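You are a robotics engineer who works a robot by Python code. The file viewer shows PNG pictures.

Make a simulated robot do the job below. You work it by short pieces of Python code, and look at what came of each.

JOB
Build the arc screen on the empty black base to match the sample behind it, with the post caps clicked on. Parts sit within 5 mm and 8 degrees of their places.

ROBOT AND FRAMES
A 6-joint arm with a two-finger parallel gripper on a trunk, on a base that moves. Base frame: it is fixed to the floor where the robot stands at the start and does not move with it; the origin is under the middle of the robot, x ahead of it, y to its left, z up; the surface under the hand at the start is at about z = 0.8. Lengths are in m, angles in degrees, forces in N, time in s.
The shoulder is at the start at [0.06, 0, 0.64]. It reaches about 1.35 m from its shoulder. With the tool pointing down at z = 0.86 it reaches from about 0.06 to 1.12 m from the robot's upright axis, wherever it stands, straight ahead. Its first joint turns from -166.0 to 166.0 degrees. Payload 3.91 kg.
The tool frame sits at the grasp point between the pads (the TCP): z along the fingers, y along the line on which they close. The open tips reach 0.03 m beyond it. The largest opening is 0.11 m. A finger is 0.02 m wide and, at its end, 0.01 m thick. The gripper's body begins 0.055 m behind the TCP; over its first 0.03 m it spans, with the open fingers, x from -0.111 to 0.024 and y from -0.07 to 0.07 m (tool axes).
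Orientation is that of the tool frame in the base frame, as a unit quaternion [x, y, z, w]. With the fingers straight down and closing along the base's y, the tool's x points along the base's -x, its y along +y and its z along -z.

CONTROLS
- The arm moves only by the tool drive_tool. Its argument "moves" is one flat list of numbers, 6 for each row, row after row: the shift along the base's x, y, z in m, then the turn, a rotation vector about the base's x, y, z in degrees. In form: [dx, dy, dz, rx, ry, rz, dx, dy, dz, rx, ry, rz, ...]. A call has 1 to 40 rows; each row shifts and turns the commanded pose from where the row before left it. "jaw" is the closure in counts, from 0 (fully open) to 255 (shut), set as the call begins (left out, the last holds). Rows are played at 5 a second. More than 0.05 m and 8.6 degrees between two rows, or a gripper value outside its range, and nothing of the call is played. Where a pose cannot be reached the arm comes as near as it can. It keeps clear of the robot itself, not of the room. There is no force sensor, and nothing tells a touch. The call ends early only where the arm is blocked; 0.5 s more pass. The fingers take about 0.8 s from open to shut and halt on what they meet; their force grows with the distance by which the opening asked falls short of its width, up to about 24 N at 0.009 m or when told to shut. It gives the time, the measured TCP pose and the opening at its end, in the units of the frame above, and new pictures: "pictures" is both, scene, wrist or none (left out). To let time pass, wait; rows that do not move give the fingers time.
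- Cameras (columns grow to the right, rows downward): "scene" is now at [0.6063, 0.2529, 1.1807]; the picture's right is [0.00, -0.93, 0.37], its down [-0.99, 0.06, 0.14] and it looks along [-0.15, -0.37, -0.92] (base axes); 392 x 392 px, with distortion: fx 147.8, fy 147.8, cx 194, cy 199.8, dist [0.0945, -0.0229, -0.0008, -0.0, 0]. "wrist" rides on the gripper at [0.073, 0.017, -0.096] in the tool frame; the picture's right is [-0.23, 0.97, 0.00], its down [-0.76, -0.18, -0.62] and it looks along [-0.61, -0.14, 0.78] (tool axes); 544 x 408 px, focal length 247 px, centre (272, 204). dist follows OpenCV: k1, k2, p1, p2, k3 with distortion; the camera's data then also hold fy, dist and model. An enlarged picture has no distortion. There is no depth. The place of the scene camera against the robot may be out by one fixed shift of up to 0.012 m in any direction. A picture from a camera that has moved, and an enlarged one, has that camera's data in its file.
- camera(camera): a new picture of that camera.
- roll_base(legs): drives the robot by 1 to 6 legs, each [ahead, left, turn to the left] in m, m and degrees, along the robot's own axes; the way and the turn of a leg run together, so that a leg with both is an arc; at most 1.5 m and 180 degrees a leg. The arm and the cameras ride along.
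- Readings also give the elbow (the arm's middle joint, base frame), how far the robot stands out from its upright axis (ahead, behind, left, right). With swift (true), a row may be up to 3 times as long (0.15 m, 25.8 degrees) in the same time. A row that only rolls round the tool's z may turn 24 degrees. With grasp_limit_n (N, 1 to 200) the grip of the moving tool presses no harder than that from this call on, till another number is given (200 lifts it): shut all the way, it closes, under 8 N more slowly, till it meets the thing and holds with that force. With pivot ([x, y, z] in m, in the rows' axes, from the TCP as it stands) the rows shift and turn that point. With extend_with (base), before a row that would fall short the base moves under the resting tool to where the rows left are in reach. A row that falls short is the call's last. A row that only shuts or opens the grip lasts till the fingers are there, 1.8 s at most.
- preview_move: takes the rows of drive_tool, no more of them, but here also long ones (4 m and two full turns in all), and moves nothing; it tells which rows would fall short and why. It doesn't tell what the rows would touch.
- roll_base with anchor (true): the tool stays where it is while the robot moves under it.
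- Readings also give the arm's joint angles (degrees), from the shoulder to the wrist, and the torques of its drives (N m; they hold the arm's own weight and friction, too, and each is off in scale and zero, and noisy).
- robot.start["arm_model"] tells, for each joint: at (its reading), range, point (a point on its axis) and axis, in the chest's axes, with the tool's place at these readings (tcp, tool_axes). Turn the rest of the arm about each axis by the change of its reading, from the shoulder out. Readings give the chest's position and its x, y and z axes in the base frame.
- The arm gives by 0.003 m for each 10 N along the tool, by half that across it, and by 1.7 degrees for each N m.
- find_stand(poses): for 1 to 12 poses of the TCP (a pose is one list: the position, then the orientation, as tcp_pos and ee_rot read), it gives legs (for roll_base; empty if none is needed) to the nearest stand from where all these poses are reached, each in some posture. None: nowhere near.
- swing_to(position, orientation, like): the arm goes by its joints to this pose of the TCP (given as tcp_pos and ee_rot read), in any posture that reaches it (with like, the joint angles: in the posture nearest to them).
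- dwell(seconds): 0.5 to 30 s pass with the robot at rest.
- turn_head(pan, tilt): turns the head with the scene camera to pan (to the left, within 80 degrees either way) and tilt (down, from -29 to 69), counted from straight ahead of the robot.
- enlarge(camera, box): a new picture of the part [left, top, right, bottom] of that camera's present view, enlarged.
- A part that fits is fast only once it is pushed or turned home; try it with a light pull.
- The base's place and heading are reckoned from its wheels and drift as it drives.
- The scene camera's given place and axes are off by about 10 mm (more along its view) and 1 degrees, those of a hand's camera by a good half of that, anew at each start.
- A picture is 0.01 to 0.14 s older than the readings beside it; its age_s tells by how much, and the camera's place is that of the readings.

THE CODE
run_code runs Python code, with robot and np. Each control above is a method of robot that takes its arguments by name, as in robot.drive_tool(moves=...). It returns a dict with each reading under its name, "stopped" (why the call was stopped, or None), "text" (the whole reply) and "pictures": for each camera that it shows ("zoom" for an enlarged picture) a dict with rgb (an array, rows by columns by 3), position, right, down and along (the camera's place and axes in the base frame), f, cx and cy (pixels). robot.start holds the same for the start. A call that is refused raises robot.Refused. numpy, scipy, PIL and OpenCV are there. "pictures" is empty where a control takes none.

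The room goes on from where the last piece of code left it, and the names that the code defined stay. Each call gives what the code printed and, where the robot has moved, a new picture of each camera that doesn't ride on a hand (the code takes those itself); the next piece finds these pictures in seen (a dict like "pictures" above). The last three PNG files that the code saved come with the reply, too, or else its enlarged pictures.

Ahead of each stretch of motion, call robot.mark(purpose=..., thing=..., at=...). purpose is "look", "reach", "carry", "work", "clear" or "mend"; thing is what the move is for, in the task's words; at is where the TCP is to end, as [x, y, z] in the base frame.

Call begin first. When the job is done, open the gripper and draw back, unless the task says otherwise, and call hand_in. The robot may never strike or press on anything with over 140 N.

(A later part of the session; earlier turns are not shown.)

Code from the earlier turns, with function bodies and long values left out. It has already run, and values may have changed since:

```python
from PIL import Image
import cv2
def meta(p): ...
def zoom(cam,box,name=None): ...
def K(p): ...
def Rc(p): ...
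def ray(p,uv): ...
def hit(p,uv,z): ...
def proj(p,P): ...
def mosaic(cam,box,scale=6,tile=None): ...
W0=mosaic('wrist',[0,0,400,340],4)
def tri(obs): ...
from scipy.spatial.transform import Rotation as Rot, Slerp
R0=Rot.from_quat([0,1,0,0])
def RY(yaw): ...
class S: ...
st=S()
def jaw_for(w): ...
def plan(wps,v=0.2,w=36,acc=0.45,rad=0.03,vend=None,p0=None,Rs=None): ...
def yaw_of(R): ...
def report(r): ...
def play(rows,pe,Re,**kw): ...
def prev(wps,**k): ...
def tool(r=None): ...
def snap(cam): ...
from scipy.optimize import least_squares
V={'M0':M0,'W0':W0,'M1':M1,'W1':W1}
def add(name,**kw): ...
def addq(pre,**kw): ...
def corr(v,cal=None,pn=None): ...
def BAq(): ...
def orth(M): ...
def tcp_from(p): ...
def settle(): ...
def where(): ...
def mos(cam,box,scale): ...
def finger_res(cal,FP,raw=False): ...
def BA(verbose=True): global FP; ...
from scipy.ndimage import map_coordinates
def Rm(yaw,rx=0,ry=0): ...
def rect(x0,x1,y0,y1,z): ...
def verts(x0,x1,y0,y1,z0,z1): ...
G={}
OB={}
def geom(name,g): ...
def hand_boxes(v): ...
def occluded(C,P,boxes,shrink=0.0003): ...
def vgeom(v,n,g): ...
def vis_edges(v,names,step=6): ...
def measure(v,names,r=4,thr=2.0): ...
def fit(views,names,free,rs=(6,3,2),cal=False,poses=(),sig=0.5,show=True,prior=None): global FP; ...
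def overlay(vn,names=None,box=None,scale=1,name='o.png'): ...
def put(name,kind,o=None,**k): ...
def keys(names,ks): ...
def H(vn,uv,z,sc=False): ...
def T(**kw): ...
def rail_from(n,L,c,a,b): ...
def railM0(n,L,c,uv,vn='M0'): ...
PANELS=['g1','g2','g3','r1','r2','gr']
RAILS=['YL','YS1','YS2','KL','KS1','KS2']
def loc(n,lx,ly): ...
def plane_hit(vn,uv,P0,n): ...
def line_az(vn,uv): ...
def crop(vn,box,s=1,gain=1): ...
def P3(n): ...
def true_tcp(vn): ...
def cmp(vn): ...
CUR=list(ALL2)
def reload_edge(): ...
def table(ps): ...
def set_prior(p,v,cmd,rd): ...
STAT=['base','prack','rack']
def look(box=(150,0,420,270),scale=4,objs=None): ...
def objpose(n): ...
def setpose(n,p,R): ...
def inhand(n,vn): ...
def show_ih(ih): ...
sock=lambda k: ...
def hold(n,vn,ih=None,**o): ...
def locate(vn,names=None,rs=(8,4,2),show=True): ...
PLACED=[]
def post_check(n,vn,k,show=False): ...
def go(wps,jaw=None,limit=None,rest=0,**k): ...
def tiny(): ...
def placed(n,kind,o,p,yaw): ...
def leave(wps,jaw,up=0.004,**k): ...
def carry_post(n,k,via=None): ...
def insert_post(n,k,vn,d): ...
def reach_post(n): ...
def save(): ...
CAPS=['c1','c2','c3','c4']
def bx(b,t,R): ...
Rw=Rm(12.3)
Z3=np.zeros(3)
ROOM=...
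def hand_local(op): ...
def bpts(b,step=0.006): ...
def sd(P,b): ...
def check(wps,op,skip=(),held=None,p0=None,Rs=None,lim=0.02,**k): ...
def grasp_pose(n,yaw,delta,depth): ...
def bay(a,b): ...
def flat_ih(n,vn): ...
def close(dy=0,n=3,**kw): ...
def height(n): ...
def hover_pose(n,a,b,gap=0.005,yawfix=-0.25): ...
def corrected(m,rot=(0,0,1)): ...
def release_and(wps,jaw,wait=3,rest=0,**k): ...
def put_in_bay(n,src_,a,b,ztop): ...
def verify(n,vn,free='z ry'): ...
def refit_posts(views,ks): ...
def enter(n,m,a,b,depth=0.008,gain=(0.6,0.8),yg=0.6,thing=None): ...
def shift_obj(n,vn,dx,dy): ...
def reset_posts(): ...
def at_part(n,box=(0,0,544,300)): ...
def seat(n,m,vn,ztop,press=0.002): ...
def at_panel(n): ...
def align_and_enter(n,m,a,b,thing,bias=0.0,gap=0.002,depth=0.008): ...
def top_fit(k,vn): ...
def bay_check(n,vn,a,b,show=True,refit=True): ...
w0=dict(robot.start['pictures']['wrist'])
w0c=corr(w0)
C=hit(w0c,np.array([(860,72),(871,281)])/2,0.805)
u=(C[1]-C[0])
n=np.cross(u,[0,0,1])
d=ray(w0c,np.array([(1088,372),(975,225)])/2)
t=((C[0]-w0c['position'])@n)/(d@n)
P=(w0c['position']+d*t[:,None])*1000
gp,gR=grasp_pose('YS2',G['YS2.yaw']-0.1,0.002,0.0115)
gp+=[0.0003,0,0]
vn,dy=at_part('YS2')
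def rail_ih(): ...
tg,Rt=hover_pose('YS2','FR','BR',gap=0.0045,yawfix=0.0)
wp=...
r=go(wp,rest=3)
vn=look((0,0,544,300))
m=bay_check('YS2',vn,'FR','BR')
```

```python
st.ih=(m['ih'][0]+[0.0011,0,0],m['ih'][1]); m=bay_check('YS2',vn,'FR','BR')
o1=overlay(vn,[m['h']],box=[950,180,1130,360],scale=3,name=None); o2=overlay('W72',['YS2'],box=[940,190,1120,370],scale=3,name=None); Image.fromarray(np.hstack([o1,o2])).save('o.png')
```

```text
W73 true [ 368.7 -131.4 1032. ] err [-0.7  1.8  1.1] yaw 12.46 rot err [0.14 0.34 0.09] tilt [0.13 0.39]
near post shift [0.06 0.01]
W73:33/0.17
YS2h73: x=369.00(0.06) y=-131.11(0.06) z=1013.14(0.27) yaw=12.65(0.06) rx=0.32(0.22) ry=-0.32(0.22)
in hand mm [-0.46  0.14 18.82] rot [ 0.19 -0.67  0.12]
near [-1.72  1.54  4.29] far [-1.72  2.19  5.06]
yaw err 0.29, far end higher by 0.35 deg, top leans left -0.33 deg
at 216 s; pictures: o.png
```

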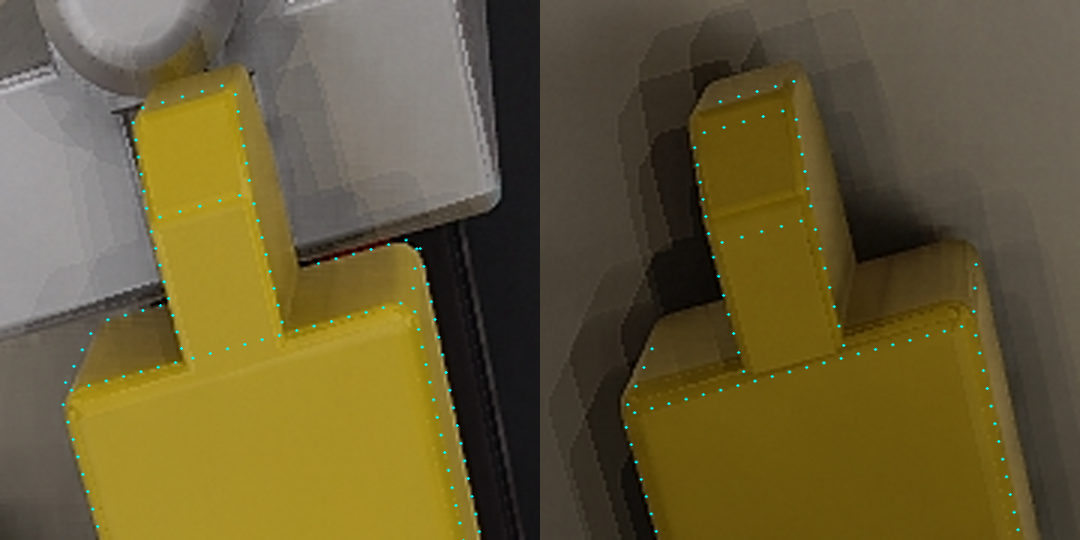

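```python
def align_and_enter(n,m,a,b,thing,bias=0.0,gap=0.0025,depth=0.008):
    st.ih=m['ih']; long_=OB[n][1]['L']=='L'; ythr=0.24 if long_ else 0.34
    for i in range(3):
        lat=np.abs(m['out'][:,1]).max()*1000; lon=abs(m['out'][0,0]*1000-bias)
        if lat<0.85 and lon<1.2: break
        m2=dict(m); m2['d']=m['Rb']@((m['Rb'].T@m['d']-[bias/1000,0,0])*[0.75,0.85,1]); p,R=corrected(m2,(0,0,(1.0 if abs(m['dyaw'])>ythr else 0)))
        r=go([(p-[0,0,max(0,m['out'][:,2].min()-gap)],R)],v=0.012,rest=1)
        vn=look((0,0,544,300)); m=bay_check(n,vn,a,b,show=False,refit=False)
    else: raise RuntimeError('not aligned')
    m['d']=m['d']-m['Rb'][:,0]*bias/1000
    ok,m,vn=enter(n,m,a,b,thing=thing,depth=depth,yg=0.8 if abs(m['dyaw'])>ythr else 0)
    m['d']=m['d']-m['Rb'][:,0]*bias/1000
    return ok,m,vn
ok,m,vn=align_and_enter('YS2',m,'FR','BR','short yellow rail',0.4)
_=overlay(vn,box=[900,0,1200,450],scale=1); assert ok
vn=seat('YS2',m,vn,991.7,press=0.0025)
```

```text
t 217.2 tcp [ 0.3701 -0.1337  1.0322] err mm [-1.2  0.7  3.1] yaw 12.52 rot err [0.1  0.19 0.14] open 0.013 stop None
W74 true [ 370.5 -133.  1030.6] err [-0.8  1.4  1.5] yaw 12.46 rot err [0.19 0.33 0.09] tilt [0.18 0.38]
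near post shift [0.04 0.04]
in hand mm [-0.49  0.15 18.84] rot [ 0.22 -0.8   0.15]
near [-0.24 -0.42  2.7 ] far [-0.25  0.3   3.8 ]
yaw err 0.32, far end higher by 0.50 deg, top leans left -0.41 deg
t 218.3 tcp [ 0.3698 -0.1346  1.0198] err mm [-1.9 -0.4  2. ] yaw 12.52 rot err [0.21 0.2  0.14] open 0.013 stop None
[0.18, 0.08, -0.06, -25.14, -0.25, -0.29, 0.16]
W75 true [ 370.6 -133.3 1019.9] err [-1.1  1.   2.1] yaw 12.44 rot err [0.23 0.35 0.07] tilt [0.22 0.39]
near post shift [0.   0.11]
in hand mm [-0.51  0.15 18.78] rot [ 0.21 -0.87  0.16]
near [-0.15 -0.72 -7.97] far [-0.15 -0.04 -6.73]
yaw err 0.31, far end higher by 0.56 deg, top leans left -0.46 deg
slip mm 0.06 deg 0.20 OK
t 219.5 tcp [ 0.3695 -0.1336  1.0105] err mm [-2.4  0.4  4.6] yaw 12.40 rot err [0.11 0.08 0.03] open 0.013 stop None
[-0.2, 3.5, 0.2, -18.79, -0.38, 0.0, 0.25]
W76 true [ 371.  -132.7 1010.1] err [-0.9  1.3  4.2] yaw 12.48 rot err [0.07 0.08 0.11] tilt [0.06 0.13]
top z 991.6
at 220 s; pictures: scene, o.png
```

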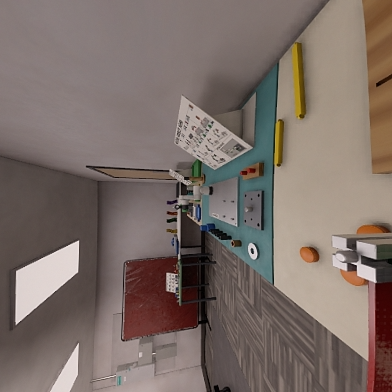

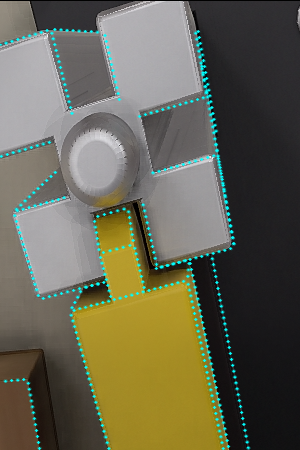

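```python
put_in_bay('yR','YS2','FR','BR',991.6); save()
def yellow_end(n,vn):
    v=V[vn]; cv=corr(v); P,R=objpose(n); t,Rt_=true_tcp(vn); ax=R.apply([1,0,0]); ax*=np.sign(ax@Rt_.apply([1,0,0])); L=(G['rail.'+OB[n][1]['L']]/2+G['rail.tl'])/1000
    s=np.arange(-0.004,0.006,0.00005); uv=proj(cv,P+np.outer(L+s,ax)+[0,0,-0.0105])
    c=np.stack([map_coordinates(v['rgb'][...,k].astype(float),[uv[:,1],uv[:,0]],order=1) for k in range(3)],1); yl=1-c[:,2]/np.maximum(c[:,0],1)
    i=np.argmax(yl<0.5*(yl[:20].mean()+yl[-20:].mean())); return s[i]*1000
print('check on earlier view',yellow_end('YS2','W72'))
gp,gR=grasp_pose('YS1',G['YS1.yaw']-0.1,0.010,0.0115); gp+=[0.0005,-0.001,0]; print(gp)
wp=[(np.r_[st.p[:2],1.058],None,0.15),([0.445,0.14,1.058],gR),(np.r_[gp[:2]-[0.008,0.03],0.95],gR),(np.r_[gp[:2],0.89],gR),(gp,gR,0.08)]
check(wp,0.036,lim=0.035,rad=0.025)
robot.mark(purpose='reach',thing='second short yellow rail',at=list(map(float,gp)))
r=leave(wp,jaw_for(0.036),up=0.0025,rad=0.025)
def at_yellow(n):
    vn,dy=at_part(n); e=yellow_end(n,vn); print('end off by',e); shift_obj(n,vn,e-0.3,0); st.ih,dy=flat_ih(n,vn); rail_ih()
    overlay(vn,[n],box=[900,100,1200,450],scale=1.5); return vn,dy
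vn,dy=at_yellow('YS1')
```

```text
check on earlier view 0.4999999999999727
[0.513  0.4007 0.8319]
23 rows; tip/table 2.9@22, tip/yR 9.4@0, tip/YS1 10.1@21, tip/cR 14.3@0, fin/yR 20.2@0, fin/YS1 21.1@22, tip/BL 24.7@7, head/card 31.9@20, fin/table 32.9@22, fin/cR 34.8@0
t 225.5 tcp [0.5106 0.402  0.8336] err mm [-2.4  1.3  1.7] yaw 12.40 rot err [ 0.1   0.13 -0.33] open 0.0361 stop None
W77 true [512.3 401.  832.3] err [-0.7  0.3  0.5] yaw 12.54 rot err [ 0.09  0.06 -0.19] tilt [0.09 0.06]
W77:12/0.49
YS1: x=522.91(0.16) y=405.55(0.60) yaw=12.80(0.59)
in hand mm [-11.32   2.14  18.97] rot [ 0.27 -0.04 -0.1 ]
end off by -1.050000000000018
in hand mm [-12.67   2.14  18.96] rot [ 0.27 -0.04 -0.1 ]
at 226 s; pictures: scene, o.png
```

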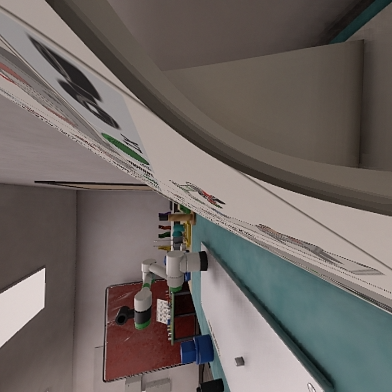

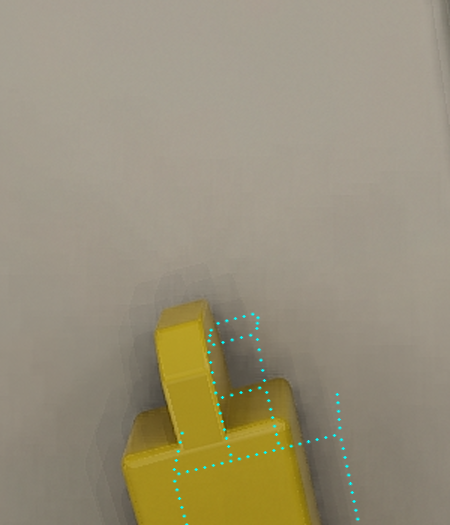

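```python
shift_obj('YS1',vn,2.3,-4.1); fit([vn],['YS1'],keys(['YS1'],'x y yaw'),rs=(4,3,2)); print('end',yellow_end('YS1',vn)); st.ih,dy=flat_ih('YS1',vn); rail_ih()
o1=overlay(vn,['YS1'],box=[900,250,1200,500],scale=1.6,name=None)
assert abs(dy+0.002)<0.001 and abs(st.ih[0][0]+0.0104)<0.0015
reset_posts(); ARM=np.array([-0.0004,0.0006,0.0014])
tg,Rt=hover_pose('YS1','FL','BL',gap=0.0045,yawfix=-0.1)
robot.mark(purpose='carry',thing='second short yellow rail',at=[float(tg[0]),float(tg[1]),1.010])
r=close(dy*0.8)
wp=[(st.p+[0,0,0.02],None,0.08),(st.p+[-0.006,-0.015,0.08],None),([0.42,0.22,1.055],None),(tg+[0.0,0.0,0.024],Rt),(tg,Rt,0.04)]
check(wp,0.014,held=('YS1',st.ih),lim=0.025)
r=go(wp,rest=3); CUR.remove('YS1')
vn=look((0,0,544,300)); m=bay_check('YS1',vn,'FL','BL')
fit([vn],['yR'],['yR.z'],rs=(6,3,2)); G['yR.z']=991.6
o2=overlay(vn,box=[930,100,1200,400],scale=4/3,name=None); Image.fromarray(np.hstack([o1,o2])).save('o.png')
```

```text
W77:33/0.92
YS1: x=523.19(0.04) y=401.56(0.05) yaw=12.67(0.06)
end 0.04999999999997541
in hand mm [-10.74  -1.82  18.96] rot [ 0.14 -0.04 -0.1 ]
t 226.2 tcp [0.5113 0.3996 0.835 ] err mm [-2.1  0.4  3.1] yaw 12.97 rot err [0.09 0.24 0.24] open 0.0131 stop None
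19 rows; held/BL 1.4@18, held/FL 1.9@18, held/table 3.5@0, tip/table 6.2@0, held/cL 20.0@18, held/cB 22.1@18, tip/cL 23.1@18
t 231.6 tcp [0.3165 0.0597 1.0336] err mm [-1.6  0.1  3.3] yaw 12.52 rot err [-0.13  0.17  0.07] open 0.0131 stop None
W78 true [ 316.7   60.5 1032.3] err [-1.5  0.9  1.9] yaw 12.48 rot err [-0.01  0.11  0.04] tilt [-0.02  0.16]
near post shift [ 0. -0.]
W78:37/0.51
YS1h78: x=326.90(0.07) y=62.95(0.06) z=1013.27(0.26) yaw=12.55(0.07) rx=0.41(0.22) ry=-1.06(0.23)
in hand mm [-10.57   0.12  18.97] rot [ 0.07 -1.22  0.4 ]
near [-0.92  0.7   3.58] far [-0.95  0.66  6.39]
yaw err -0.02, far end higher by 1.26 deg, top leans left -0.41 deg
W78:10/1.15
yR: z=991.49(0.07)
at 232 s; pictures: scene, o.png
```

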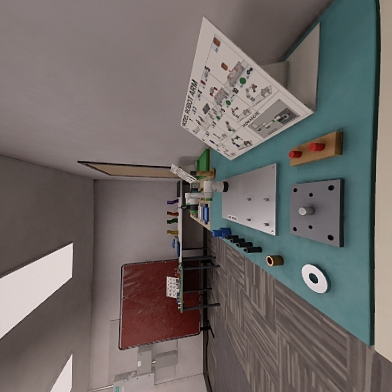

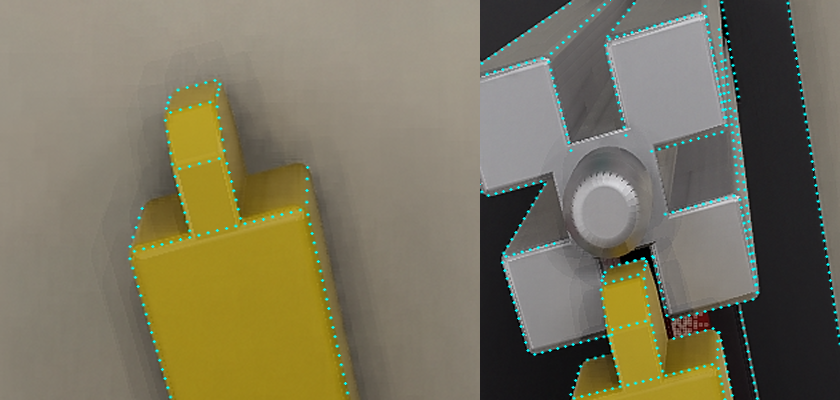

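```python
m['ih']=(m['ih'][0],R0.inv()*Rot.from_euler('ZYX',[0.07,-0.5,0.2],degrees=True))
ok,m,vn=align_and_enter('YS1',m,'FL','BL','second short yellow rail',0.4)
_=overlay(vn,box=[930,100,1200,400],scale=1); assert ok
vn=seat('YS1',m,vn,991.6,press=0.0022)
```

```text
t 232.0 tcp [0.3182 0.06   1.0316] err mm [-1.   0.7  2.3] yaw 12.52 rot err [-0.13  0.17  0.07] open 0.0131 stop None
W79 true [ 317.9   60.6 1031.5] err [-1.4  1.3  2.3] yaw 12.49 rot err [-0.    0.13  0.04] tilt [-0.01  0.18]
near post shift [0.01 0.03]
in hand mm [-10.57   0.15  18.91] rot [ 0.1  -1.3   0.38]
near [0.27 0.43 2.83] far [0.25 0.48 5.77]
yaw err 0.02, far end higher by 1.32 deg, top leans left -0.41 deg
t 233.2 tcp [0.3175 0.0588 1.02  ] err mm [-1.9 -0.2  3. ] yaw 12.52 rot err [-0.    0.07  0.07] open 0.0131 stop None
[0.17, 5.72, 0.02, -24.94, -0.19, -0.4, 0.18]
W80 true [ 318.2   60.  1019.6] err [-1.2  1.   2.7] yaw 12.48 rot err [-0.    0.07  0.03] tilt [-0.01  0.12]
near post shift [0.02 0.01]
in hand mm [-10.59   0.12  18.99] rot [ 0.05 -1.05  0.44]
near [ 0.48 -0.17 -8.92] far [ 0.46 -0.25 -6.42]
yaw err -0.04, far end higher by 1.12 deg, top leans left -0.45 deg
slip mm 0.03 deg 0.60 OK
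t 234.3 tcp [0.3173 0.0595 1.0124] err mm [-2.1  0.4  6.7] yaw 12.52 rot err [-0.    0.07  0.07] open 0.0131 stop None
[0.78, 8.18, -0.04, -19.39, -0.22, -0.08, 0.18]
W81 true [ 318.2   60.3 1011.4] err [-1.1  1.3  5.7] yaw 12.46 rot err [-0.04  0.03  0.01] tilt [-0.05  0.08]
top z 992.1
at 234 s; pictures: scene, o.png
```

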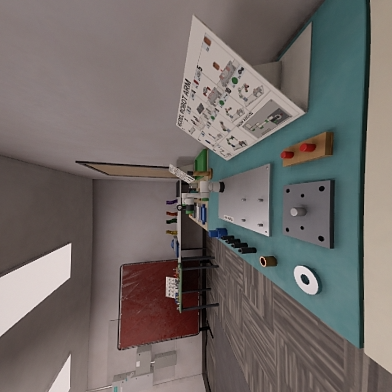

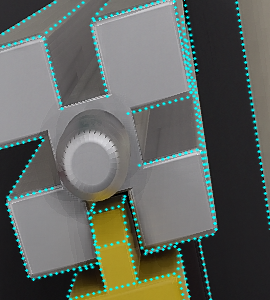

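```python
put_in_bay('yL','YS1','FL','BL',991.6); save()
G['YL.x']+=0.6; G['YL.y']-=1.8
gp,gR=grasp_pose('YL',G['YL.yaw']-0.1,0.038,0.012); gp+=[0.0005,-0.0005,0]; print(gp)
wp=[(np.r_[st.p[:2],1.058],None,0.15),([0.43,0.18,1.058],RY(15)),(np.r_[gp[:2]-[0.02,0.02],0.95],gR),(np.r_[gp[:2],0.89],gR),(gp,gR,0.08)]
check(wp,0.036,lim=0.045,rad=0.025)
robot.mark(purpose='reach',thing='long yellow rail',at=list(map(float,gp)))
r=leave(wp,jaw_for(0.036),up=0.0025,rad=0.025)
def yellow_side(n,vn):
    v=V[vn]; cv=corr(v); P,R=objpose(n); t,Rt_=true_tcp(vn); ax=Rt_.apply([1,0,0]); ay=Rt_.apply([0,1,0]); L=G['rail.'+OB[n][1]['L']]/2000
    s=np.arange(-0.011,0.0,0.00005)-0.002; uv=proj(cv,P+ax*(L-0.012)+np.outer(s,ay)+[0,0,-0.0003])
    c=np.stack([map_coordinates(v['rgb'][...,k].astype(float),[uv[:,1],uv[:,0]],order=1) for k in range(3)],1); yl=1-c[:,2]/np.maximum(c[:,0],1)
    return s[np.argmax(yl>0.5*(yl[:10].mean()+yl[-10:].mean()))]*1000+6.85
def at_yellow(n):
    vn=look((0,0,544,300)); locate(vn,[m for m in CUR if m in STAT+PANELS+RAILS+PLACED and m!=n] or None,show=False) if 0 else cmp(vn)
    dy=yellow_side(n,vn); shift_obj(n,vn,0,dy); dx=yellow_end(n,vn); shift_obj(n,vn,dx,0); print('shift',dx,dy)
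    fit([vn],[n],keys([n],'x y yaw'),rs=(3,2)); st.ih,dy=flat_ih(n,vn); rail_ih(); overlay(vn,[n],box=[900,150,1200,500],scale=1.5); return vn,dy
vn,dy=at_yellow('YL')
```

```text
[0.6215 0.3644 0.8313]
20 rows; tip/table 2.3@19, tip/yL 9.6@0, tip/YL 10.6@18, tip/cL 14.6@0, fin/yL 20.1@0, fin/YL 20.9@19, tip/BL 26.5@4, fin/table 32.3@19, head/backwall 33.3@17, fin/cL 34.7@0, tip/FL 39.1@0, fin/FL 40.9@0
t 240.1 tcp [0.6199 0.3638 0.8339] err mm [-1.6 -0.6  2.6] yaw 19.70 rot err [-0.23 -0.04 -0.07] open 0.0362 stop None
W82 true [620.9 364.4 832.2] err [-0.6 -0.1  0.8] yaw 19.74 rot err [-0.1   0.   -0.03] tilt [-0.1  0. ]
shift 1.099999999999969 -0.35000000000003517
W82:31/0.65
YL: x=655.83(0.04) y=377.25(0.07) yaw=19.80(0.05)
in hand mm [-37.24   0.36  18.8 ] rot [ 0.06 -0.04  0.1 ]
at 240 s; pictures: scene, o.png
```

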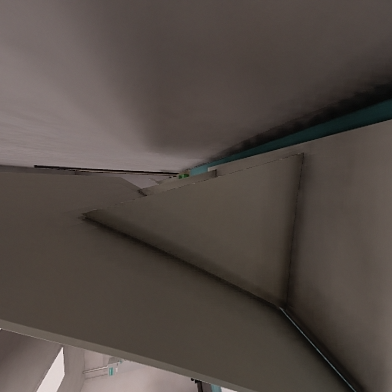

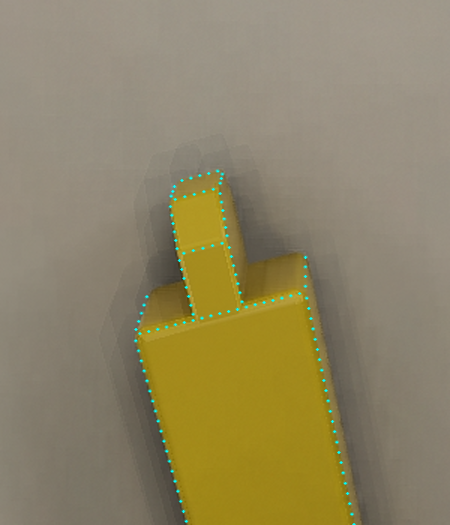

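```python
reset_posts(); ARM=np.array([-0.0005,0.0006,0.0013])
tg,Rt=hover_pose('YL','BR','BL',gap=0.005,yawfix=-0.15)
robot.mark(purpose='carry',thing='long yellow rail',at=[float(tg[0]),float(tg[1]),1.010])
r=close(dy*0.8)
wp=[(st.p+[0,0,0.02],None,0.08),(st.p+[-0.012,-0.03,0.09],None),([0.555,0.22,1.045],RY(40)),([0.48,0.06,1.062],RY(78)),(tg+[0.0,0.0,0.024],Rt),(tg,Rt,0.04)]
check(wp,0.014,held=('YL',st.ih),lim=0.035)
r=go(wp,rest=3); CUR.remove('YL')
vn=look((0,0,544,300)); m=bay_check('YL',vn,'BR','BL')
_=overlay(vn,box=[930,50,1250,450],scale=1.4)
```

```text
t 241.0 tcp [0.6197 0.3654 0.8344] err mm [-1.7  0.7  3.1] yaw 19.70 rot err [-0.36  0.05 -0.07] open 0.0131 stop None
22 rows; held/BR 0.8@21, held/BL 2.2@21, held/table 3.0@0, tip/table 5.6@0, held/yR 11.0@21, held/yL 12.2@21, held/cB 20.5@21, held/cR 22.4@21, held/cL 23.1@21, tip/cB 23.5@21, head/backwall 33.4@0
t 247.0 tcp [ 0.4256 -0.0564  1.0333] err mm [-0.7  0.4  2.5] yaw 101.93 rot err [ 0.03  0.17 -0.19] open 0.0131 stop None
W83 true [ 425.7  -55.8 1032.5] err [-0.6  1.   1.7] yaw 101.97 rot err [ 0.07  0.08 -0.15] tilt [0.02 0.07]
near post shift [ 0.06 -0.32]
W83:18/0.45
YLh83: x=418.03(0.10) y=-19.67(0.10) z=1013.84(0.29) yaw=101.83(0.08) rx=0.19(0.48) ry=0.29(0.42)
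in hand mm [-36.9   -0.05  18.69] rot [-0.15  0.32  0.12]
near [0.34 0.51 5.87] far [ 0.33 -0.91  5.31]
yaw err -0.43, far end higher by -0.17 deg, top leans left -0.19 deg
at 247 s; pictures: scene, o.png
```

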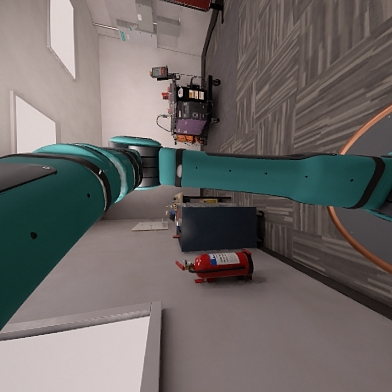

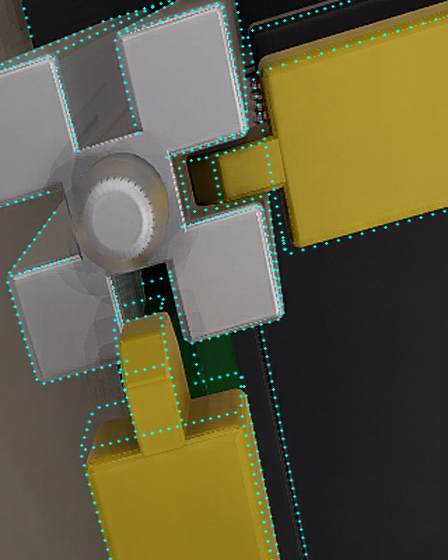

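```python
Image.fromarray(np.hstack([crop('W82',[930,220,1330,1080]),crop('W83',[930,220,1330,1080])])).save('o.png')
h=m['h']; e=yellow_end(h,vn); print(e)
g0=dict(G); shift_obj(h,vn,e,0)
pr={h+'.'+k:(G[h+'.'+k],s) for k,s in zip('x y z yaw rx ry'.split(),(2,2,5,0.2,0.7,6))}
fit([vn],[h],keys([h],'x y z yaw rx ry'),rs=(4,3,2),prior=pr); show_ih(inhand(h,vn))
```

```text
-1.200000000000017
W83:38/0.30
YLh83: x=417.70(0.10) y=-18.59(0.10) z=1014.44(0.57) yaw=101.87(0.07) rx=0.42(0.23) ry=0.33(0.26)
in hand mm [-38.02   0.05  18.09] rot [-0.11  0.36  0.36]
at 247 s; pictures: o.png
```

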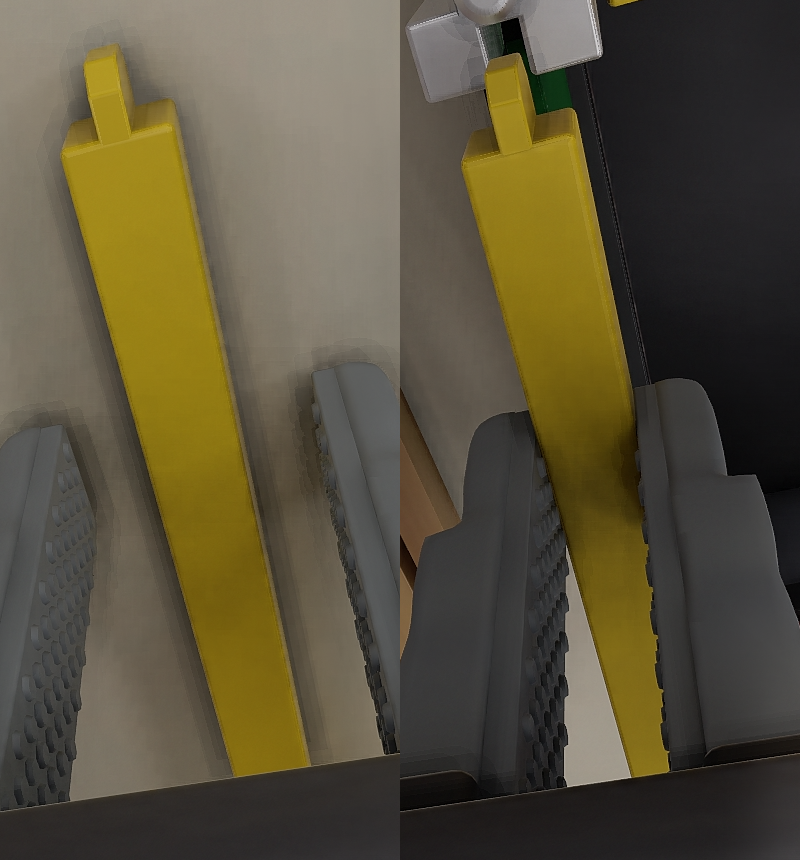

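```python
ih=inhand(h,vn); st.ih=(np.array([ih[0][0],ih[0][1],0.0186]),ih[1])
m=bay_check('YL',vn,'BR','BL',show=False)
ok,m,vn=align_and_enter('YL',m,'BR','BL','long yellow rail',0.4,gap=0.003)
_=overlay(vn,box=[930,50,1250,450],scale=1); assert ok
vn=seat('YL',m,vn,991.6,press=0.0022)
```

```text
W83 true [ 425.6  -55.5 1032.7] err [-0.7  1.3  2. ] yaw 101.97 rot err [ 0.05  0.1  -0.15] tilt [-0.    0.09]
near post shift [-0.01  0.01]
in hand mm [-38.08   0.01  18.49] rot [-0.12  0.5   0.45]
near [1.51 0.63 6.62] far [ 1.5  -0.73  5.43]
yaw err -0.41, far end higher by -0.36 deg, top leans left -0.54 deg
t 248.3 tcp [ 0.4247 -0.0561  1.0191] err mm [-1.9  1.3  2.3] yaw 102.50 rot err [-0.15  0.32  0.05] open 0.0131 stop None
[-0.39, -2.38, 0.19, -24.96, -0.1, -0.05, 0.19]
W84 true [ 425.5  -56.2 1018.8] err [-1.1  1.2  2.1] yaw 102.46 rot err [0.13 0.2  0.01] tilt [0.08 0.19]
near post shift [ 0.06 -0.43]
in hand mm [-38.06   0.05  18.43] rot [-0.08  0.52  0.4 ]
near [ 1.18  0.34 -7.31] far [ 1.18  0.72 -8.25]
yaw err 0.12, far end higher by -0.29 deg, top leans left -0.57 deg
slip mm 0.07 deg 0.07 OK
t 249.3 tcp [ 0.4257 -0.0575  1.0113] err mm [-1.3  0.2  5.5] yaw 102.50 rot err [-0.06  0.24  0.05] open 0.0131 stop None
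[0.65, 0.64, 0.21, -21.17, -0.36, -0.06, 0.17]
W85 true [ 426.1  -56.9 1009.5] err [-0.9  0.9  3.7] yaw 102.47 rot err [0.25 0.12 0.02] tilt [0.2  0.11]
top z 991.3
at 249 s; pictures: scene, o.png
```

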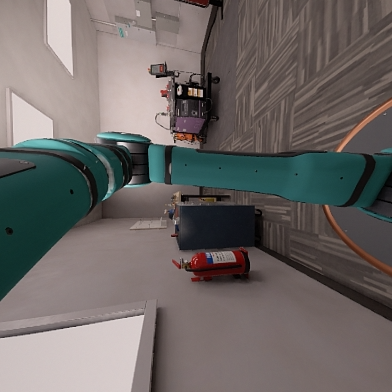

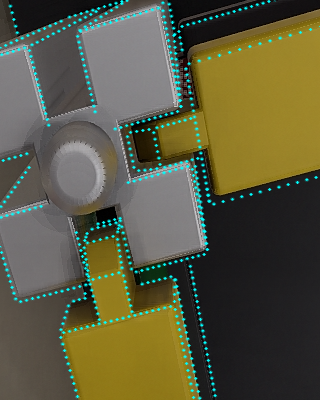

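```python
put_in_bay('yB','YL','BR','BL',991.6); save()
from scipy.spatial import ConvexHull
th=np.linspace(0,2*np.pi,96,endpoint=False); circ=np.c_[np.cos(th),np.sin(th),0*th]
def cap_pts(c,r,h,b=1.3,R=np.eye(3)):
    return (np.concatenate([circ*(r-0.3)+[0,0,-h],circ*r+[0,0,-h+0.5],circ*r+[0,0,-b-0.5],circ*(r-b*0.3)+[0,0,-0.5-b*0.3],circ*(r-b)+[0,0,-0.5],circ*r*0.5])@R.T+c)/1000
def hull_d(uv,pts):
    eq=ConvexHull(uv).equations; return (pts@eq[:,:2].T+eq[:,2]).max(1)
def orange(im):
    im=im.astype(np.float32); return np.clip((im[...,0]-im[...,2])/(im[...,0]+12),0,1)*(im[...,1]<0.74*im[...,0])*(im[...,1]>0.25*im[...,0])
def cap_contour(vn,n,occl=True):
    v=V[vn]; cv=corr(v); c=P3(n)*1000; uv=proj(cv,cap_pts(c,G['cap.r'],G['cap.h'])); H_,W_=v['rgb'].shape[:2]
    if ((c/1000-cv['position'])@cv['along'])<0.03: return None
    x0,y0=np.floor(uv.min(0)-25).astype(int); x1,y1=np.ceil(uv.max(0)+25).astype(int); x0,y0,x1,y1=max(x0,8),max(y0,8),min(x1,W_-8),min(y1,H_-8)
    if x1-x0<30 or y1-y0<30: return None
    o=cv2.resize(orange(v['rgb'][y0:y1,x0:x1]),None,fx=3,fy=3,interpolation=cv2.INTER_LINEAR); mk=cv2.morphologyEx((o>0.45).astype(np.uint8),cv2.MORPH_CLOSE,np.ones((7,7)))
    cs,_=cv2.findContours(mk,cv2.RETR_EXTERNAL,cv2.CHAIN_APPROX_NONE)
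    if not cs: return None
    pts=max(cs,key=cv2.contourArea)[:,0].astype(float); ok=(pts[:,0]>4)&(pts[:,1]>4)&(pts[:,0]<mk.shape[1]-5)&(pts[:,1]<mk.shape[0]-5); pts=(pts[ok]+0.5)/3-0.5+[x0,y0]
    if len(pts)<100: return None
    pts=pts[::max(1,len(pts)//120)]
    if occl:
        boxes=[(b[0],b[1],b[2]+0.001) for b in hand_boxes(v)] if v['cam']=='wrist' else []
        for m_ in v['objs']:
            if OB[m_][0]!='cap' and not (n.startswith('sc') and m_.startswith('s')): boxes+=geom(m_,G)[1]
        d=ray(cv,pts); d/=np.linalg.norm(d,axis=1)[:,None]; P=cv['position']+d*(np.linalg.norm(c/1000-cv['position'])-0.017); pts=pts[~occluded(cv['position'],P,boxes,-0.001)]
    return pts if len(pts)>25 else None
def cap_fit(items,free,show=True,prior={}):
    D=[(n,corr(V[vn]),cap_contour(vn,n),vn) for n,vs in items.items() for vn in vs]; D=[d for d in D if d[2] is not None]
    def f(x,raw=False):
        g=dict(G); g.update(zip(free,x)); res=[hull_d(proj(cv,cap_pts(np.array([g[n+'.x'],g[n+'.y'],g[n+'.z']]),g['cap.r'],g['cap.h'])),pts) for n,cv,pts,vn in D]
        if raw: return res
        return np.concatenate(res+[[(g[k]-a)/b for k,(a,b) in prior.items()]])
    sol=least_squares(f,[G[k] for k in free],loss='soft_l1',f_scale=1.0,diff_step=1e-6); G.update(zip(free,map(float,sol.x)))
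    if show: print({k:round(G[k],2) for k in free}); print(' '.join('%s/%s:%d/%.1f'%(d[0],d[3],len(e),np.median(np.abs(e))) for d,e in zip(D,f(sol.x,True))))
it={'c1':['M0','M1','M2','W12','W14','W29','W37','W47'],'c2':['M0','M1','M2','W29','W37','W41','W53'],'c3':['M0','M2','W29','W41'],'c4':['M0','M1','M3','M4','M5','W1','W29']}
for i in range(2): cap_fit(it,keys(CAPS,'x y z')+['cap.r','cap.h'],show=i)
cap_fit({'scFL':['M0','M1','M3','M5','W0','W50'],'scBL':['M0','M3','M5'],'scFR':['M1','M5','W50']},keys(['scFL','scBL','scFR'],'x y z')); tiny()
```

```text
{'c1.x': 359.2, 'c1.y': 171.79, 'c1.z': 814.61, 'c2.x': 285.46, 'c2.y': 178.4, 'c2.z': 814.27, 'c3.x': 271.44, 'c3.y': 255.3, 'c3.z': 814.07, 'c4.x': 808.91, 'c4.y': 5.58, 'c4.z': 812.7, 'cap.r': 15.82, 'cap.h': 14.8}
c1/M0:140/0.2 c1/M1:126/0.7 c1/M2:123/0.5 c1/W12:129/0.9 c1/W14:131/0.4 c1/W29:101/0.5 c1/W37:123/0.3 c1/W47:89/2.0 c2/M0:139/0.2 c2/M1:125/0.4 c2/M2:166/0.4 c2/W29:127/0.3 c2/W37:133/0.3 c2/W41:83/0.5 c3/M0:131/0.2 c3/M2:164/0.6 c3/W29:137/0.3 c4/M0:115/1.3 c4/M1:131/0.5 c4/M3:159/0.4 c4/M4:104/1.4 c4/M5:104/1.5 c4/W1:47/1.2 c4/W29:63/1.6
{'scFL.x': 670.54, 'scFL.y': -139.48, 'scFL.z': 1007.7, 'scBL.x': 806.63, 'scBL.y': -109.3, 'scBL.z': 1007.29, 'scFR.x': 713.24, 'scFR.y': -334.64, 'scFR.z': 1008.11}
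scFL/M0:121/2.5 scFL/M1:124/1.1 scFL/M3:124/2.0 scFL/M5:122/3.0 scFL/W0:98/1.4 scFL/W50:37/0.5 scBL/M0:122/3.9 scBL/M3:132/2.2 scBL/M5:129/0.9 scFR/M1:122/0.9 scFR/M5:123/1.1 scFR/W50:128/0.7
at 249 s; pictures: t.png
```

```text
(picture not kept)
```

```python
G['cap.r']=15.9; G['cap.h']=14.5; reset_posts()
def clear_at(p,R,op,skip=()):
    M=R.as_matrix(); out={}
    SB=[(n,b) for n in CUR if n not in skip for b in geom(n,G)[1] if np.linalg.norm(b[0]-p)<0.45]+list(ROOM.items())
    for hk,(c,Rb,h) in hand_local(op).items():
        hb=(p+M@c,M@Rb,h); hp=bpts(hb,0.01)
        for n,b in SB:
            if hk[:3] in('tip','fin') and n=='table': continue
            if sd(hb[0][None],b)>np.linalg.norm(h)+0.05: continue
            d=min(sd(hp,b),sd(bpts(b,0.01),hb)); out[(hk,n)]=min(d,out.get((hk,n),9))
    return sorted(out.items(),key=lambda kv:kv[1])
def pitched(yaw,th_): return Rot.from_euler('ZY',[yaw,-th_],degrees=True)*R0
def cap_grasp(n,yaw,th_,low=0.002):
    R=pitched(yaw,th_); c=P3(n); s=np.sin(np.radians(th_))
    corner=np.array([0.010*np.sign(th_),0,0.030]); u=Rm(yaw)[:,0]
    tipc=np.r_[c[:2],0.7995+low+0.010*abs(s)]+u*0.004*s
    return tipc-R.apply([0,0,0.03]),R
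res=[]
for yaw in (-25,-10,0,12,25,40,55,70):
    for th_ in (25,30,35,40):
        p,R=cap_grasp('c4',yaw,th_); c=clear_at(p,R,0.055,['c4']); res.append((c[0][1],yaw,th_,c[:3]))
for r_ in sorted(res,reverse=True)[:6]: print(r_[1],r_[2],[(k,round(v*1000,1)) for k,v in r_[3]])
for n in CAPS[:3]:
    for yaw in (12.4,35,55,80,102):
        p,R=cap_grasp(n,yaw,0); print(n,yaw,[(k,round(v*1000,1)) for k,v in clear_at(p,R,0.055,[n])[:2]])
tiny()
```

```text
12 35 [(('head', 'backwall'), np.float64(10.0)), (('fin+1', 'rack'), np.float64(15.8)), (('wcam', 'rack'), np.float64(17.1))]
12 40 [(('wcam', 'rack'), np.float64(9.3)), (('fin+1', 'rack'), np.float64(15.6)), (('tip+1', 'rack'), np.float64(21.7))]
25 40 [(('wrist', 'scFL'), np.float64(4.9)), (('wrist', 'sFL'), np.float64(7.6)), (('wrist', 'syL'), np.float64(18.1))]
25 35 [(('wrist', 'scFL'), np.float64(4.9)), (('head', 'backwall'), np.float64(5.1)), (('wrist', 'sFL'), np.float64(9.4))]
0 40 [(('wcam', 'rack'), np.float64(2.2)), (('head', 'backwall'), np.float64(5.6)), (('fin+1', 'rack'), np.float64(11.8))]
12 30 [(('head', 'backwall'), np.float64(-3.5)), (('fin+1', 'rack'), np.float64(16.1)), (('tip+1', 'rack'), np.float64(22.2))]
c1 12.4 [(('body', 'BL'), np.float64(28.0)), (('fin-1', 'base'), np.float64(31.3))]
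c1 35 [(('body', 'BL'), np.float64(23.0)), (('body', 'yL'), np.float64(24.5))]
c1 55 [(('wcam', 'yL'), np.float64(17.3)), (('wcam', 'cL'), np.float64(18.0))]
c1 80 [(('wcam', 'cL'), np.float64(-1.9)), (('wcam', 'yL'), np.float64(11.4))]
c1 102 [(('wcam', 'BL'), np.float64(-9.8)), (('wcam', 'cL'), np.float64(-4.3))]
c2 12.4 [(('tip+1', 'c3'), np.float64(22.2)), (('fin+1', 'c3'), np.float64(23.8))]
c2 35 [(('tip+1', 'c3'), np.float64(23.7)), (('fin+1', 'c3'), np.float64(25.2))]
c2 55 [(('tip-1', 'c1'), np.float64(20.6)), (('fin-1', 'c1'), np.float64(22.7))]
c2 80 [(('wcam', 'FL'), np.float64(16.1)), (('tip-1', 'c1'), np.float64(18.2))]
c2 102 [(('wcam', 'FL'), np.float64(8.9)), (('wcam', 'yL'), np.float64(17.5))]
c3 12.4 [(('tip-1', 'c2'), np.float64(22.2)), (('fin-1', 'c2'), np.float64(23.7))]
c3 35 [(('tip-1', 'c2'), np.float64(23.7)), (('fin-1', 'c2'), np.float64(25.1))]
c3 55 [(('tip-1', 'c2'), np.float64(30.9)), (('fin-1', 'c2'), np.float64(32.4))]
c3 80 [(('tip-1', 'c2'), np.float64(46.1)), (('fin-1', 'c2'), np.float64(48.3))]
c3 102 [(('tip+1', 'c2'), np.float64(54.6)), (('fin+1', 'c2'), np.float64(56.3))]
at 249 s; pictures: t.png
```

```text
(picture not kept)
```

```python
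gp,gR=cap_grasp('c1',12.4,0,low=0.002); gp+=[0.0005,-0.0006,-0.0004]; print(gp)
wp=[(np.r_[st.p[:2],1.06],None,0.15),([0.385,0.08,1.064],RY(52)),(np.r_[gp[:2]+[0,0.004],1.01],RY(17)),(np.r_[gp[:2],0.93],gR),(gp,gR,0.09)]
check(wp,0.055,lim=0.03,rad=0.025)
robot.mark(purpose='reach',thing='first post cap',at=list(map(float,gp)))
r=leave(wp,jaw_for(0.055),up=0.0025,rad=0.025)
def cap_overlay(vn,n,box,scale=1,name='o.png',extra=()):
    im=overlay(vn,list(extra) or ['base'],box=box,scale=scale,name=None); uv=proj(corr(V[vn]),cap_pts(P3(n)*1000,G['cap.r'],G['cap.h'])); hh=uv[ConvexHull(uv).vertices]
    for p in hh[::2]:
        p=(p-box[:2]+0.5)*scale-0.5; cv2.circle(im,(int(p[0]*16),int(p[1]*16)),14,(0,255,255),-1,cv2.LINE_AA,4)
    if name: Image.fromarray(im).save(name)
    return im
vn=look((0,0,544,300)); locate(vn)
for i in range(2): cap_fit({'c1':[vn]},keys(['c1'],'x y'),show=i)
show_ih(inhand('c1',vn)); _=cap_overlay(vn,'c1',[200,0,1700,1100],0.65,extra=['base','BL','rack'])
```

```text
[0.3597 0.1712 0.8311]
24 rows; tip/table 2.1@23, tip/BL 8.9@12, tip/c1 9.4@22, tip/yL 17.9@12, fin/c1 19.0@23, tip/yB 19.7@0, tip/cB 24.7@0, fin/yB 26.5@0, body/BL 27.3@19
t 254.8 tcp [0.357  0.1722 0.8328] err mm [-2.7  1.   1.7] yaw 12.63 rot err [-0.01  0.11  0.23] open 0.055 stop None
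W86:11/0.21

pose 86 [ 1.49 -1.84 -1.75] [-0.029  0.1    0.092]
W86 true [358.9 172.  831.2] err [-0.8  0.8  0.1] yaw 12.60 rot err [0.04 0.13 0.2 ] tilt [0.04 0.13]
{'c1.x': 359.62, 'c1.y': 170.71}
c1/W86:124/0.4
Traceback (most recent call last):
  File "code97", line 15, in <module>
    show_ih(inhand('c1',vn)); _=cap_overlay(vn,'c1',[200,0,1700,1100],0.65,extra=['base','BL','rack'])
            ~~~~~~^^^^^^^^^
  File "code28", line 18, in inhand
    t,R=true_tcp(vn); p,Ro=objpose(n); return R.inv().apply(p-t),R.inv()*Ro
                           ~~~~~~~^^^
  File "code28", line 14, in objpose
    def objpose(n): return P3(n),Rot.from_matrix(Rm(G[n+'.yaw'],G.get(n+'.rx',0),G.get(n+'.ry',0)))
                                                    ~^^^^^^^^^^
KeyError: 'c1.yaw'
at 255 s; pictures: scene, 2073_zoom.png, 2074_zoom.png, 2075_zoom.png
```

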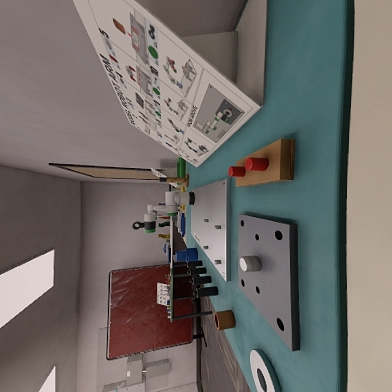

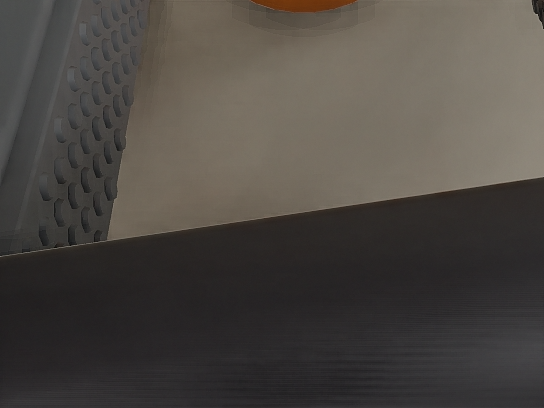

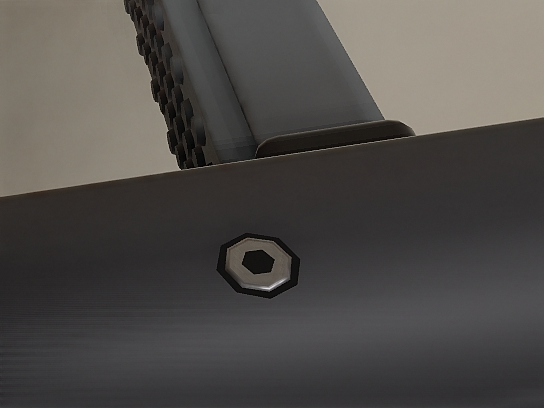

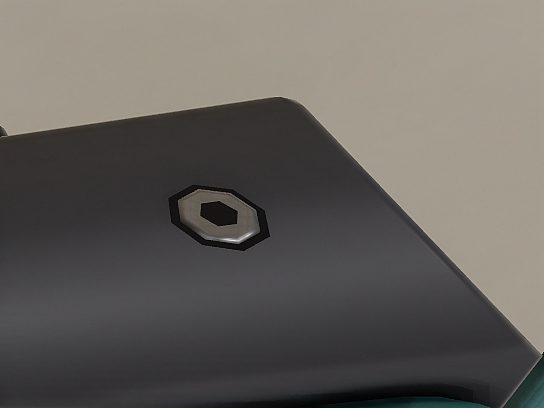

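```python
for n in CAPS: G[n+'.yaw']=12.4
show_ih(inhand('c1',vn)); g0=dict(G)
cap_fit({'c1':[vn]},keys(['c1'],'x y z')+['cap.h']); show_ih(inhand('c1',vn)); G.update(g0)
_=cap_overlay(vn,'c1',[800,450,1500,950],1.2,extra=['base','BL','rack'])
```

```text
in hand mm [-0.43 -1.43 16.55] rot [-0.2  -0.11 -0.07]
{'c1.x': 360.98, 'c1.y': 170.79, 'c1.z': 812.85, 'cap.h': 15.73}
c1/W86:124/0.5
in hand mm [-1.77 -1.65 18.31] rot [-0.2  -0.11 -0.07]
at 255 s; pictures: o.png
```

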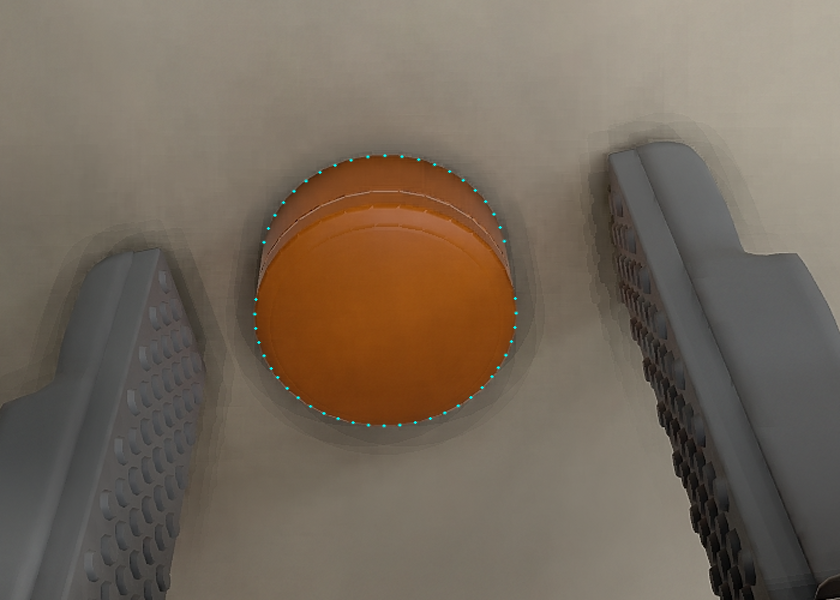

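```python
G['cap.r']=15.8; G['cap.h']=14.6; G['c1.z']=813.9; cap_fit({'c1':[vn]},keys(['c1'],'x y')); ih=inhand('c1',vn); show_ih(ih)
st.ih=(ih[0]*[1,0,1],ih[1]); ARM=np.array([-0.0007,0.0007,0.0014])
def cap_hover(k,Rt,gap=0.003):
    return np.r_[P3(k)[:2],1.0035+gap+G['cap.h']/1000]-Rt.apply(st.ih[0])-ARM
Rt=RY(12.4); tg=cap_hover('BL',Rt); print(tg)
robot.mark(purpose='carry',thing='first post cap',at=[float(tg[0]),float(tg[1]),1.026])
r=close(ih[0][1]*0.8)
wp=[(st.p+[0,0,0.16],None),(np.r_[st.p[:2]*0.9+tg[:2]*0.1,tg[2]+0.018],None),(tg+[0,0,0.018],Rt),(tg,Rt,0.04)]
check(wp,0.032,held=('c1',st.ih),lim=0.02)
r=go(wp,rest=3); CUR.remove('c1')
def cap_check(n,vn,k,show=False):
    reset_posts(); locate(vn,show=show); t,R=true_tcp(vn); p=t+R.apply(st.ih[0]); h=n+'h'; put(h,'cap',x=p[0]*1000,y=p[1]*1000,z=p[2]*1000,yaw=0)
    ob=V[vn]['objs']; V[vn]['objs']=[]
    for i in range(2): cap_fit({h:[vn]},keys([h],'x y'),show=i and show)
    V[vn]['objs']=ob+[h]
    d=P3(h)-[0,0,G['cap.h']/1000]-P3(k); ih=inhand(h,vn); print('in hand',np.round(ih[0]*1000,2),'cap bottom - post top',np.round(Rm(12.4).T@d*1000,2)); return d,h
vn=look((0,0,544,300)); d,h=cap_check('c1',vn,'BL',True)
_=cap_overlay(vn,h,[700,250,1500,950],1.1,extra=['base','BL','yL','yB','rack'])
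```

```text
{'c1.x': 360.05, 'c1.y': 170.76}
c1/W86:124/1.0
in hand mm [-0.85 -1.48 17.26] rot [-0.2  -0.11 -0.07]
[0.3965 0.077  1.037 ]
t 256.0 tcp [0.3586 0.1706 0.8341] err mm [-1.4  0.6  3. ] yaw 12.63 rot err [-0.02  0.23  0.23] open 0.0311 stop None
13 rows; held/BL 1.5@12, held/table 3.5@0, tip/table 5.4@0, tip/BL 11.7@12, held/yL 13.5@12, held/yB 13.5@12, tip/yB 15.4@12, tip/yL 17.8@12
t 259.3 tcp [0.3951 0.078  1.038 ] err mm [-1.4  1.   1. ] yaw 12.63 rot err [-0.02  0.23  0.23] open 0.0311 stop None
W87:138/0.73

pose 87 [-0.49  1.26  0.3 ] [-0.055  0.173 -0.072]
W87 true [ 396.    78.4 1039.4] err [-0.5  1.4  2.4] yaw 12.56 rot err [-0.04  0.31  0.16] tilt [-0.04  0.31]
{'c1h.x': 396.62, 'c1h.y': 78.05}
c1h/W87:95/5.3
in hand [-0.68 -0.47 17.26] cap bottom - post top [ 0.07  0.19 13.44]
at 259 s; pictures: scene, o.png
```

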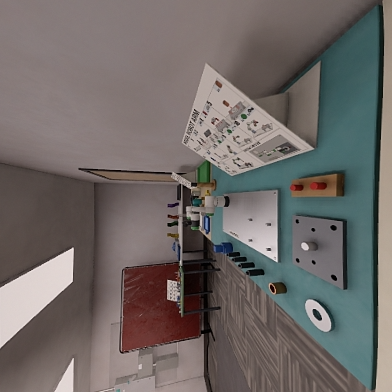

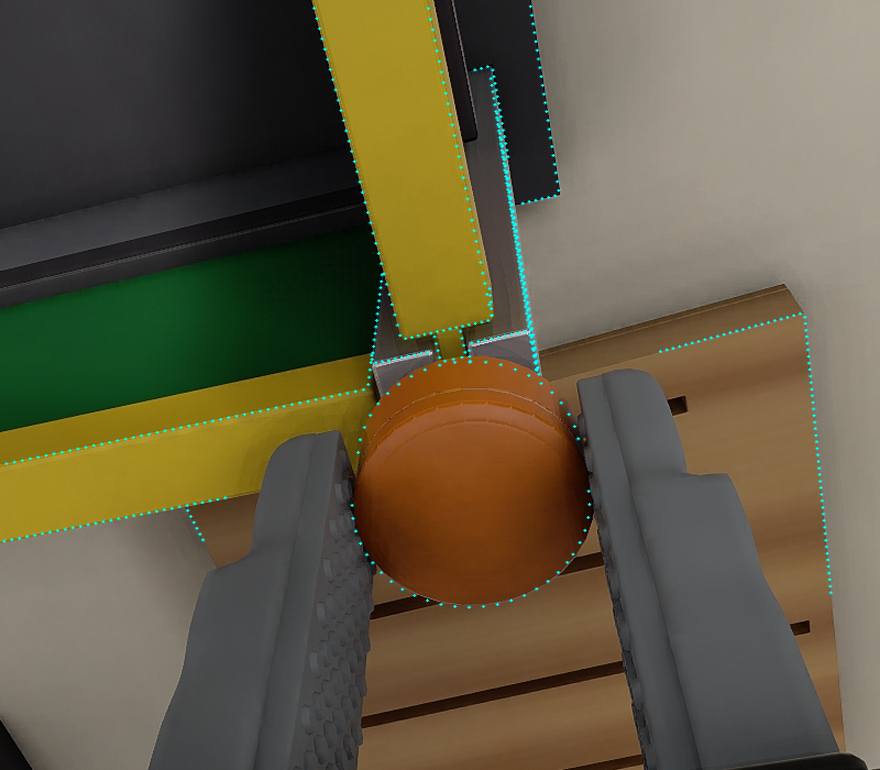

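```python
def cap_edge_fit(h,vn,free='x y',r=5):
    v=V[vn]; cv=corr(v); im=cv2.GaussianBlur(v['rgb'].astype(np.float32),(0,0),0.8); ks=keys([h],free)
    for rr in (r,3):
        uv=proj(cv,cap_pts(P3(h)*1000,G['cap.r'],G['cap.h'])); hh=uv[ConvexHull(uv).vertices]; tg_=np.roll(hh,-1,0)-np.roll(hh,1,0); tg_/=np.linalg.norm(tg_,axis=1)[:,None]; nr=np.c_[tg_[:,1],-tg_[:,0]]
        nr*=np.sign(((hh-hh.mean(0))*nr).sum(1))[:,None]
        dd=ray(cv,hh+3*nr); dd/=np.linalg.norm(dd,axis=1)[:,None]; ok=~occluded(cv['position'],cv['position']+dd*(np.linalg.norm(P3(h)-cv['position'])+0.01),hand_boxes(v),-0.0005)
        s=np.arange(-rr-1,rr+1.01,0.25); pts=hh[:,None]+s[None,:,None]*nr[:,None]
        pr=cv2.remap(im,pts[...,0].astype(np.float32),pts[...,1].astype(np.float32),cv2.INTER_CUBIC); g=np.linalg.norm(pr[:,4:]-pr[:,:-4],axis=2); j=g.argmax(1); ok&=(j>0)&(j<g.shape[1]-1)&(g.max(1)>4)
        P=(hh+s[2:-2][j][:,None]*nr)[ok]
        def f(x):
            g_=dict(G); g_.update(zip(ks,x)); return hull_d(proj(cv,cap_pts(np.array([g_[h+'.x'],g_[h+'.y'],g_[h+'.z']]),G['cap.r'],G['cap.h'])),P)
        sol=least_squares(f,[G[k] for k in ks],loss='soft_l1',f_scale=0.7,diff_step=1e-6); G.update(zip(ks,map(float,sol.x)))
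    return len(P),round(float(np.median(np.abs(f(sol.x)))),2),round(float(np.median(f(sol.x))),2)
def cap_check(n,vn,k,show=False):
    reset_posts(); locate(vn,show=show); t,R=true_tcp(vn); p=t+R.apply(st.ih[0]); h=n+'h'; put(h,'cap',x=p[0]*1000,y=p[1]*1000,z=p[2]*1000,yaw=0)
    q=cap_edge_fit(h,vn); d=P3(h)-[0,0,G['cap.h']/1000]-P3(k); ih=inhand(h,vn); print(q,'in hand',np.round(ih[0]*1000,2),'cap bottom - post top',np.round(Rm(12.4).T@d*1000,2)); return d,h
print(cap_edge_fit('c1','W86'),inhand('c1','W86')[0]*1000)
d,h=cap_check('c1',vn,'BL')
robot.mark(purpose='work',thing='first post cap onto its pin',at=[float(st.p[0]-d[0]),float(st.p[1]-d[1]),1.026])
xy=st.p[:2]-d[:2]*0.8; z1=st.p[2]-d[2]+0.004
r=go([(np.r_[xy,st.p[2]-0.001],None,0.005),(np.r_[xy,z1],None)],v=0.015,rad=0.0003,rest=1); print(r['joint torques'])
vn=look((0,0,544,300)); d,h=cap_check('c1',vn,'BL'); _=cap_overlay(vn,h,[850,400,1400,900],1.1,extra=['base','BL','yL','yB','rack'])
```

```text
(100, 1.0, 1.0) [-0.7715 -1.4858 17.2615]
W87 true [ 396.    78.4 1039.4] err [-0.5  1.4  2.4] yaw 12.56 rot err [-0.04  0.32  0.16] tilt [-0.04  0.32]
(63, 0.77, 0.77) in hand [-0.16  0.01 17.27] cap bottom - post top [-0.44  0.64 13.44]
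t 260.5 tcp [0.3941 0.0763 1.0294] err mm [-2.8 -0.2  1.9] yaw 12.63 rot err [-0.02  0.23  0.23] open 0.0311 stop None
[0.49, -0.67, 0.16, -25.16, -0.27, -0.35, 0.18]
W88 true [ 395.8   77.8 1030. ] err [-1.1  1.3  2.4] yaw 12.60 rot err [-0.04  0.28  0.2 ] tilt [-0.04  0.28]
(64, 1.05, 1.05) in hand [-0.18  0.01 17.26] cap bottom - post top [-0.68  0.12  4.02]
at 261 s; pictures: scene, o.png
```

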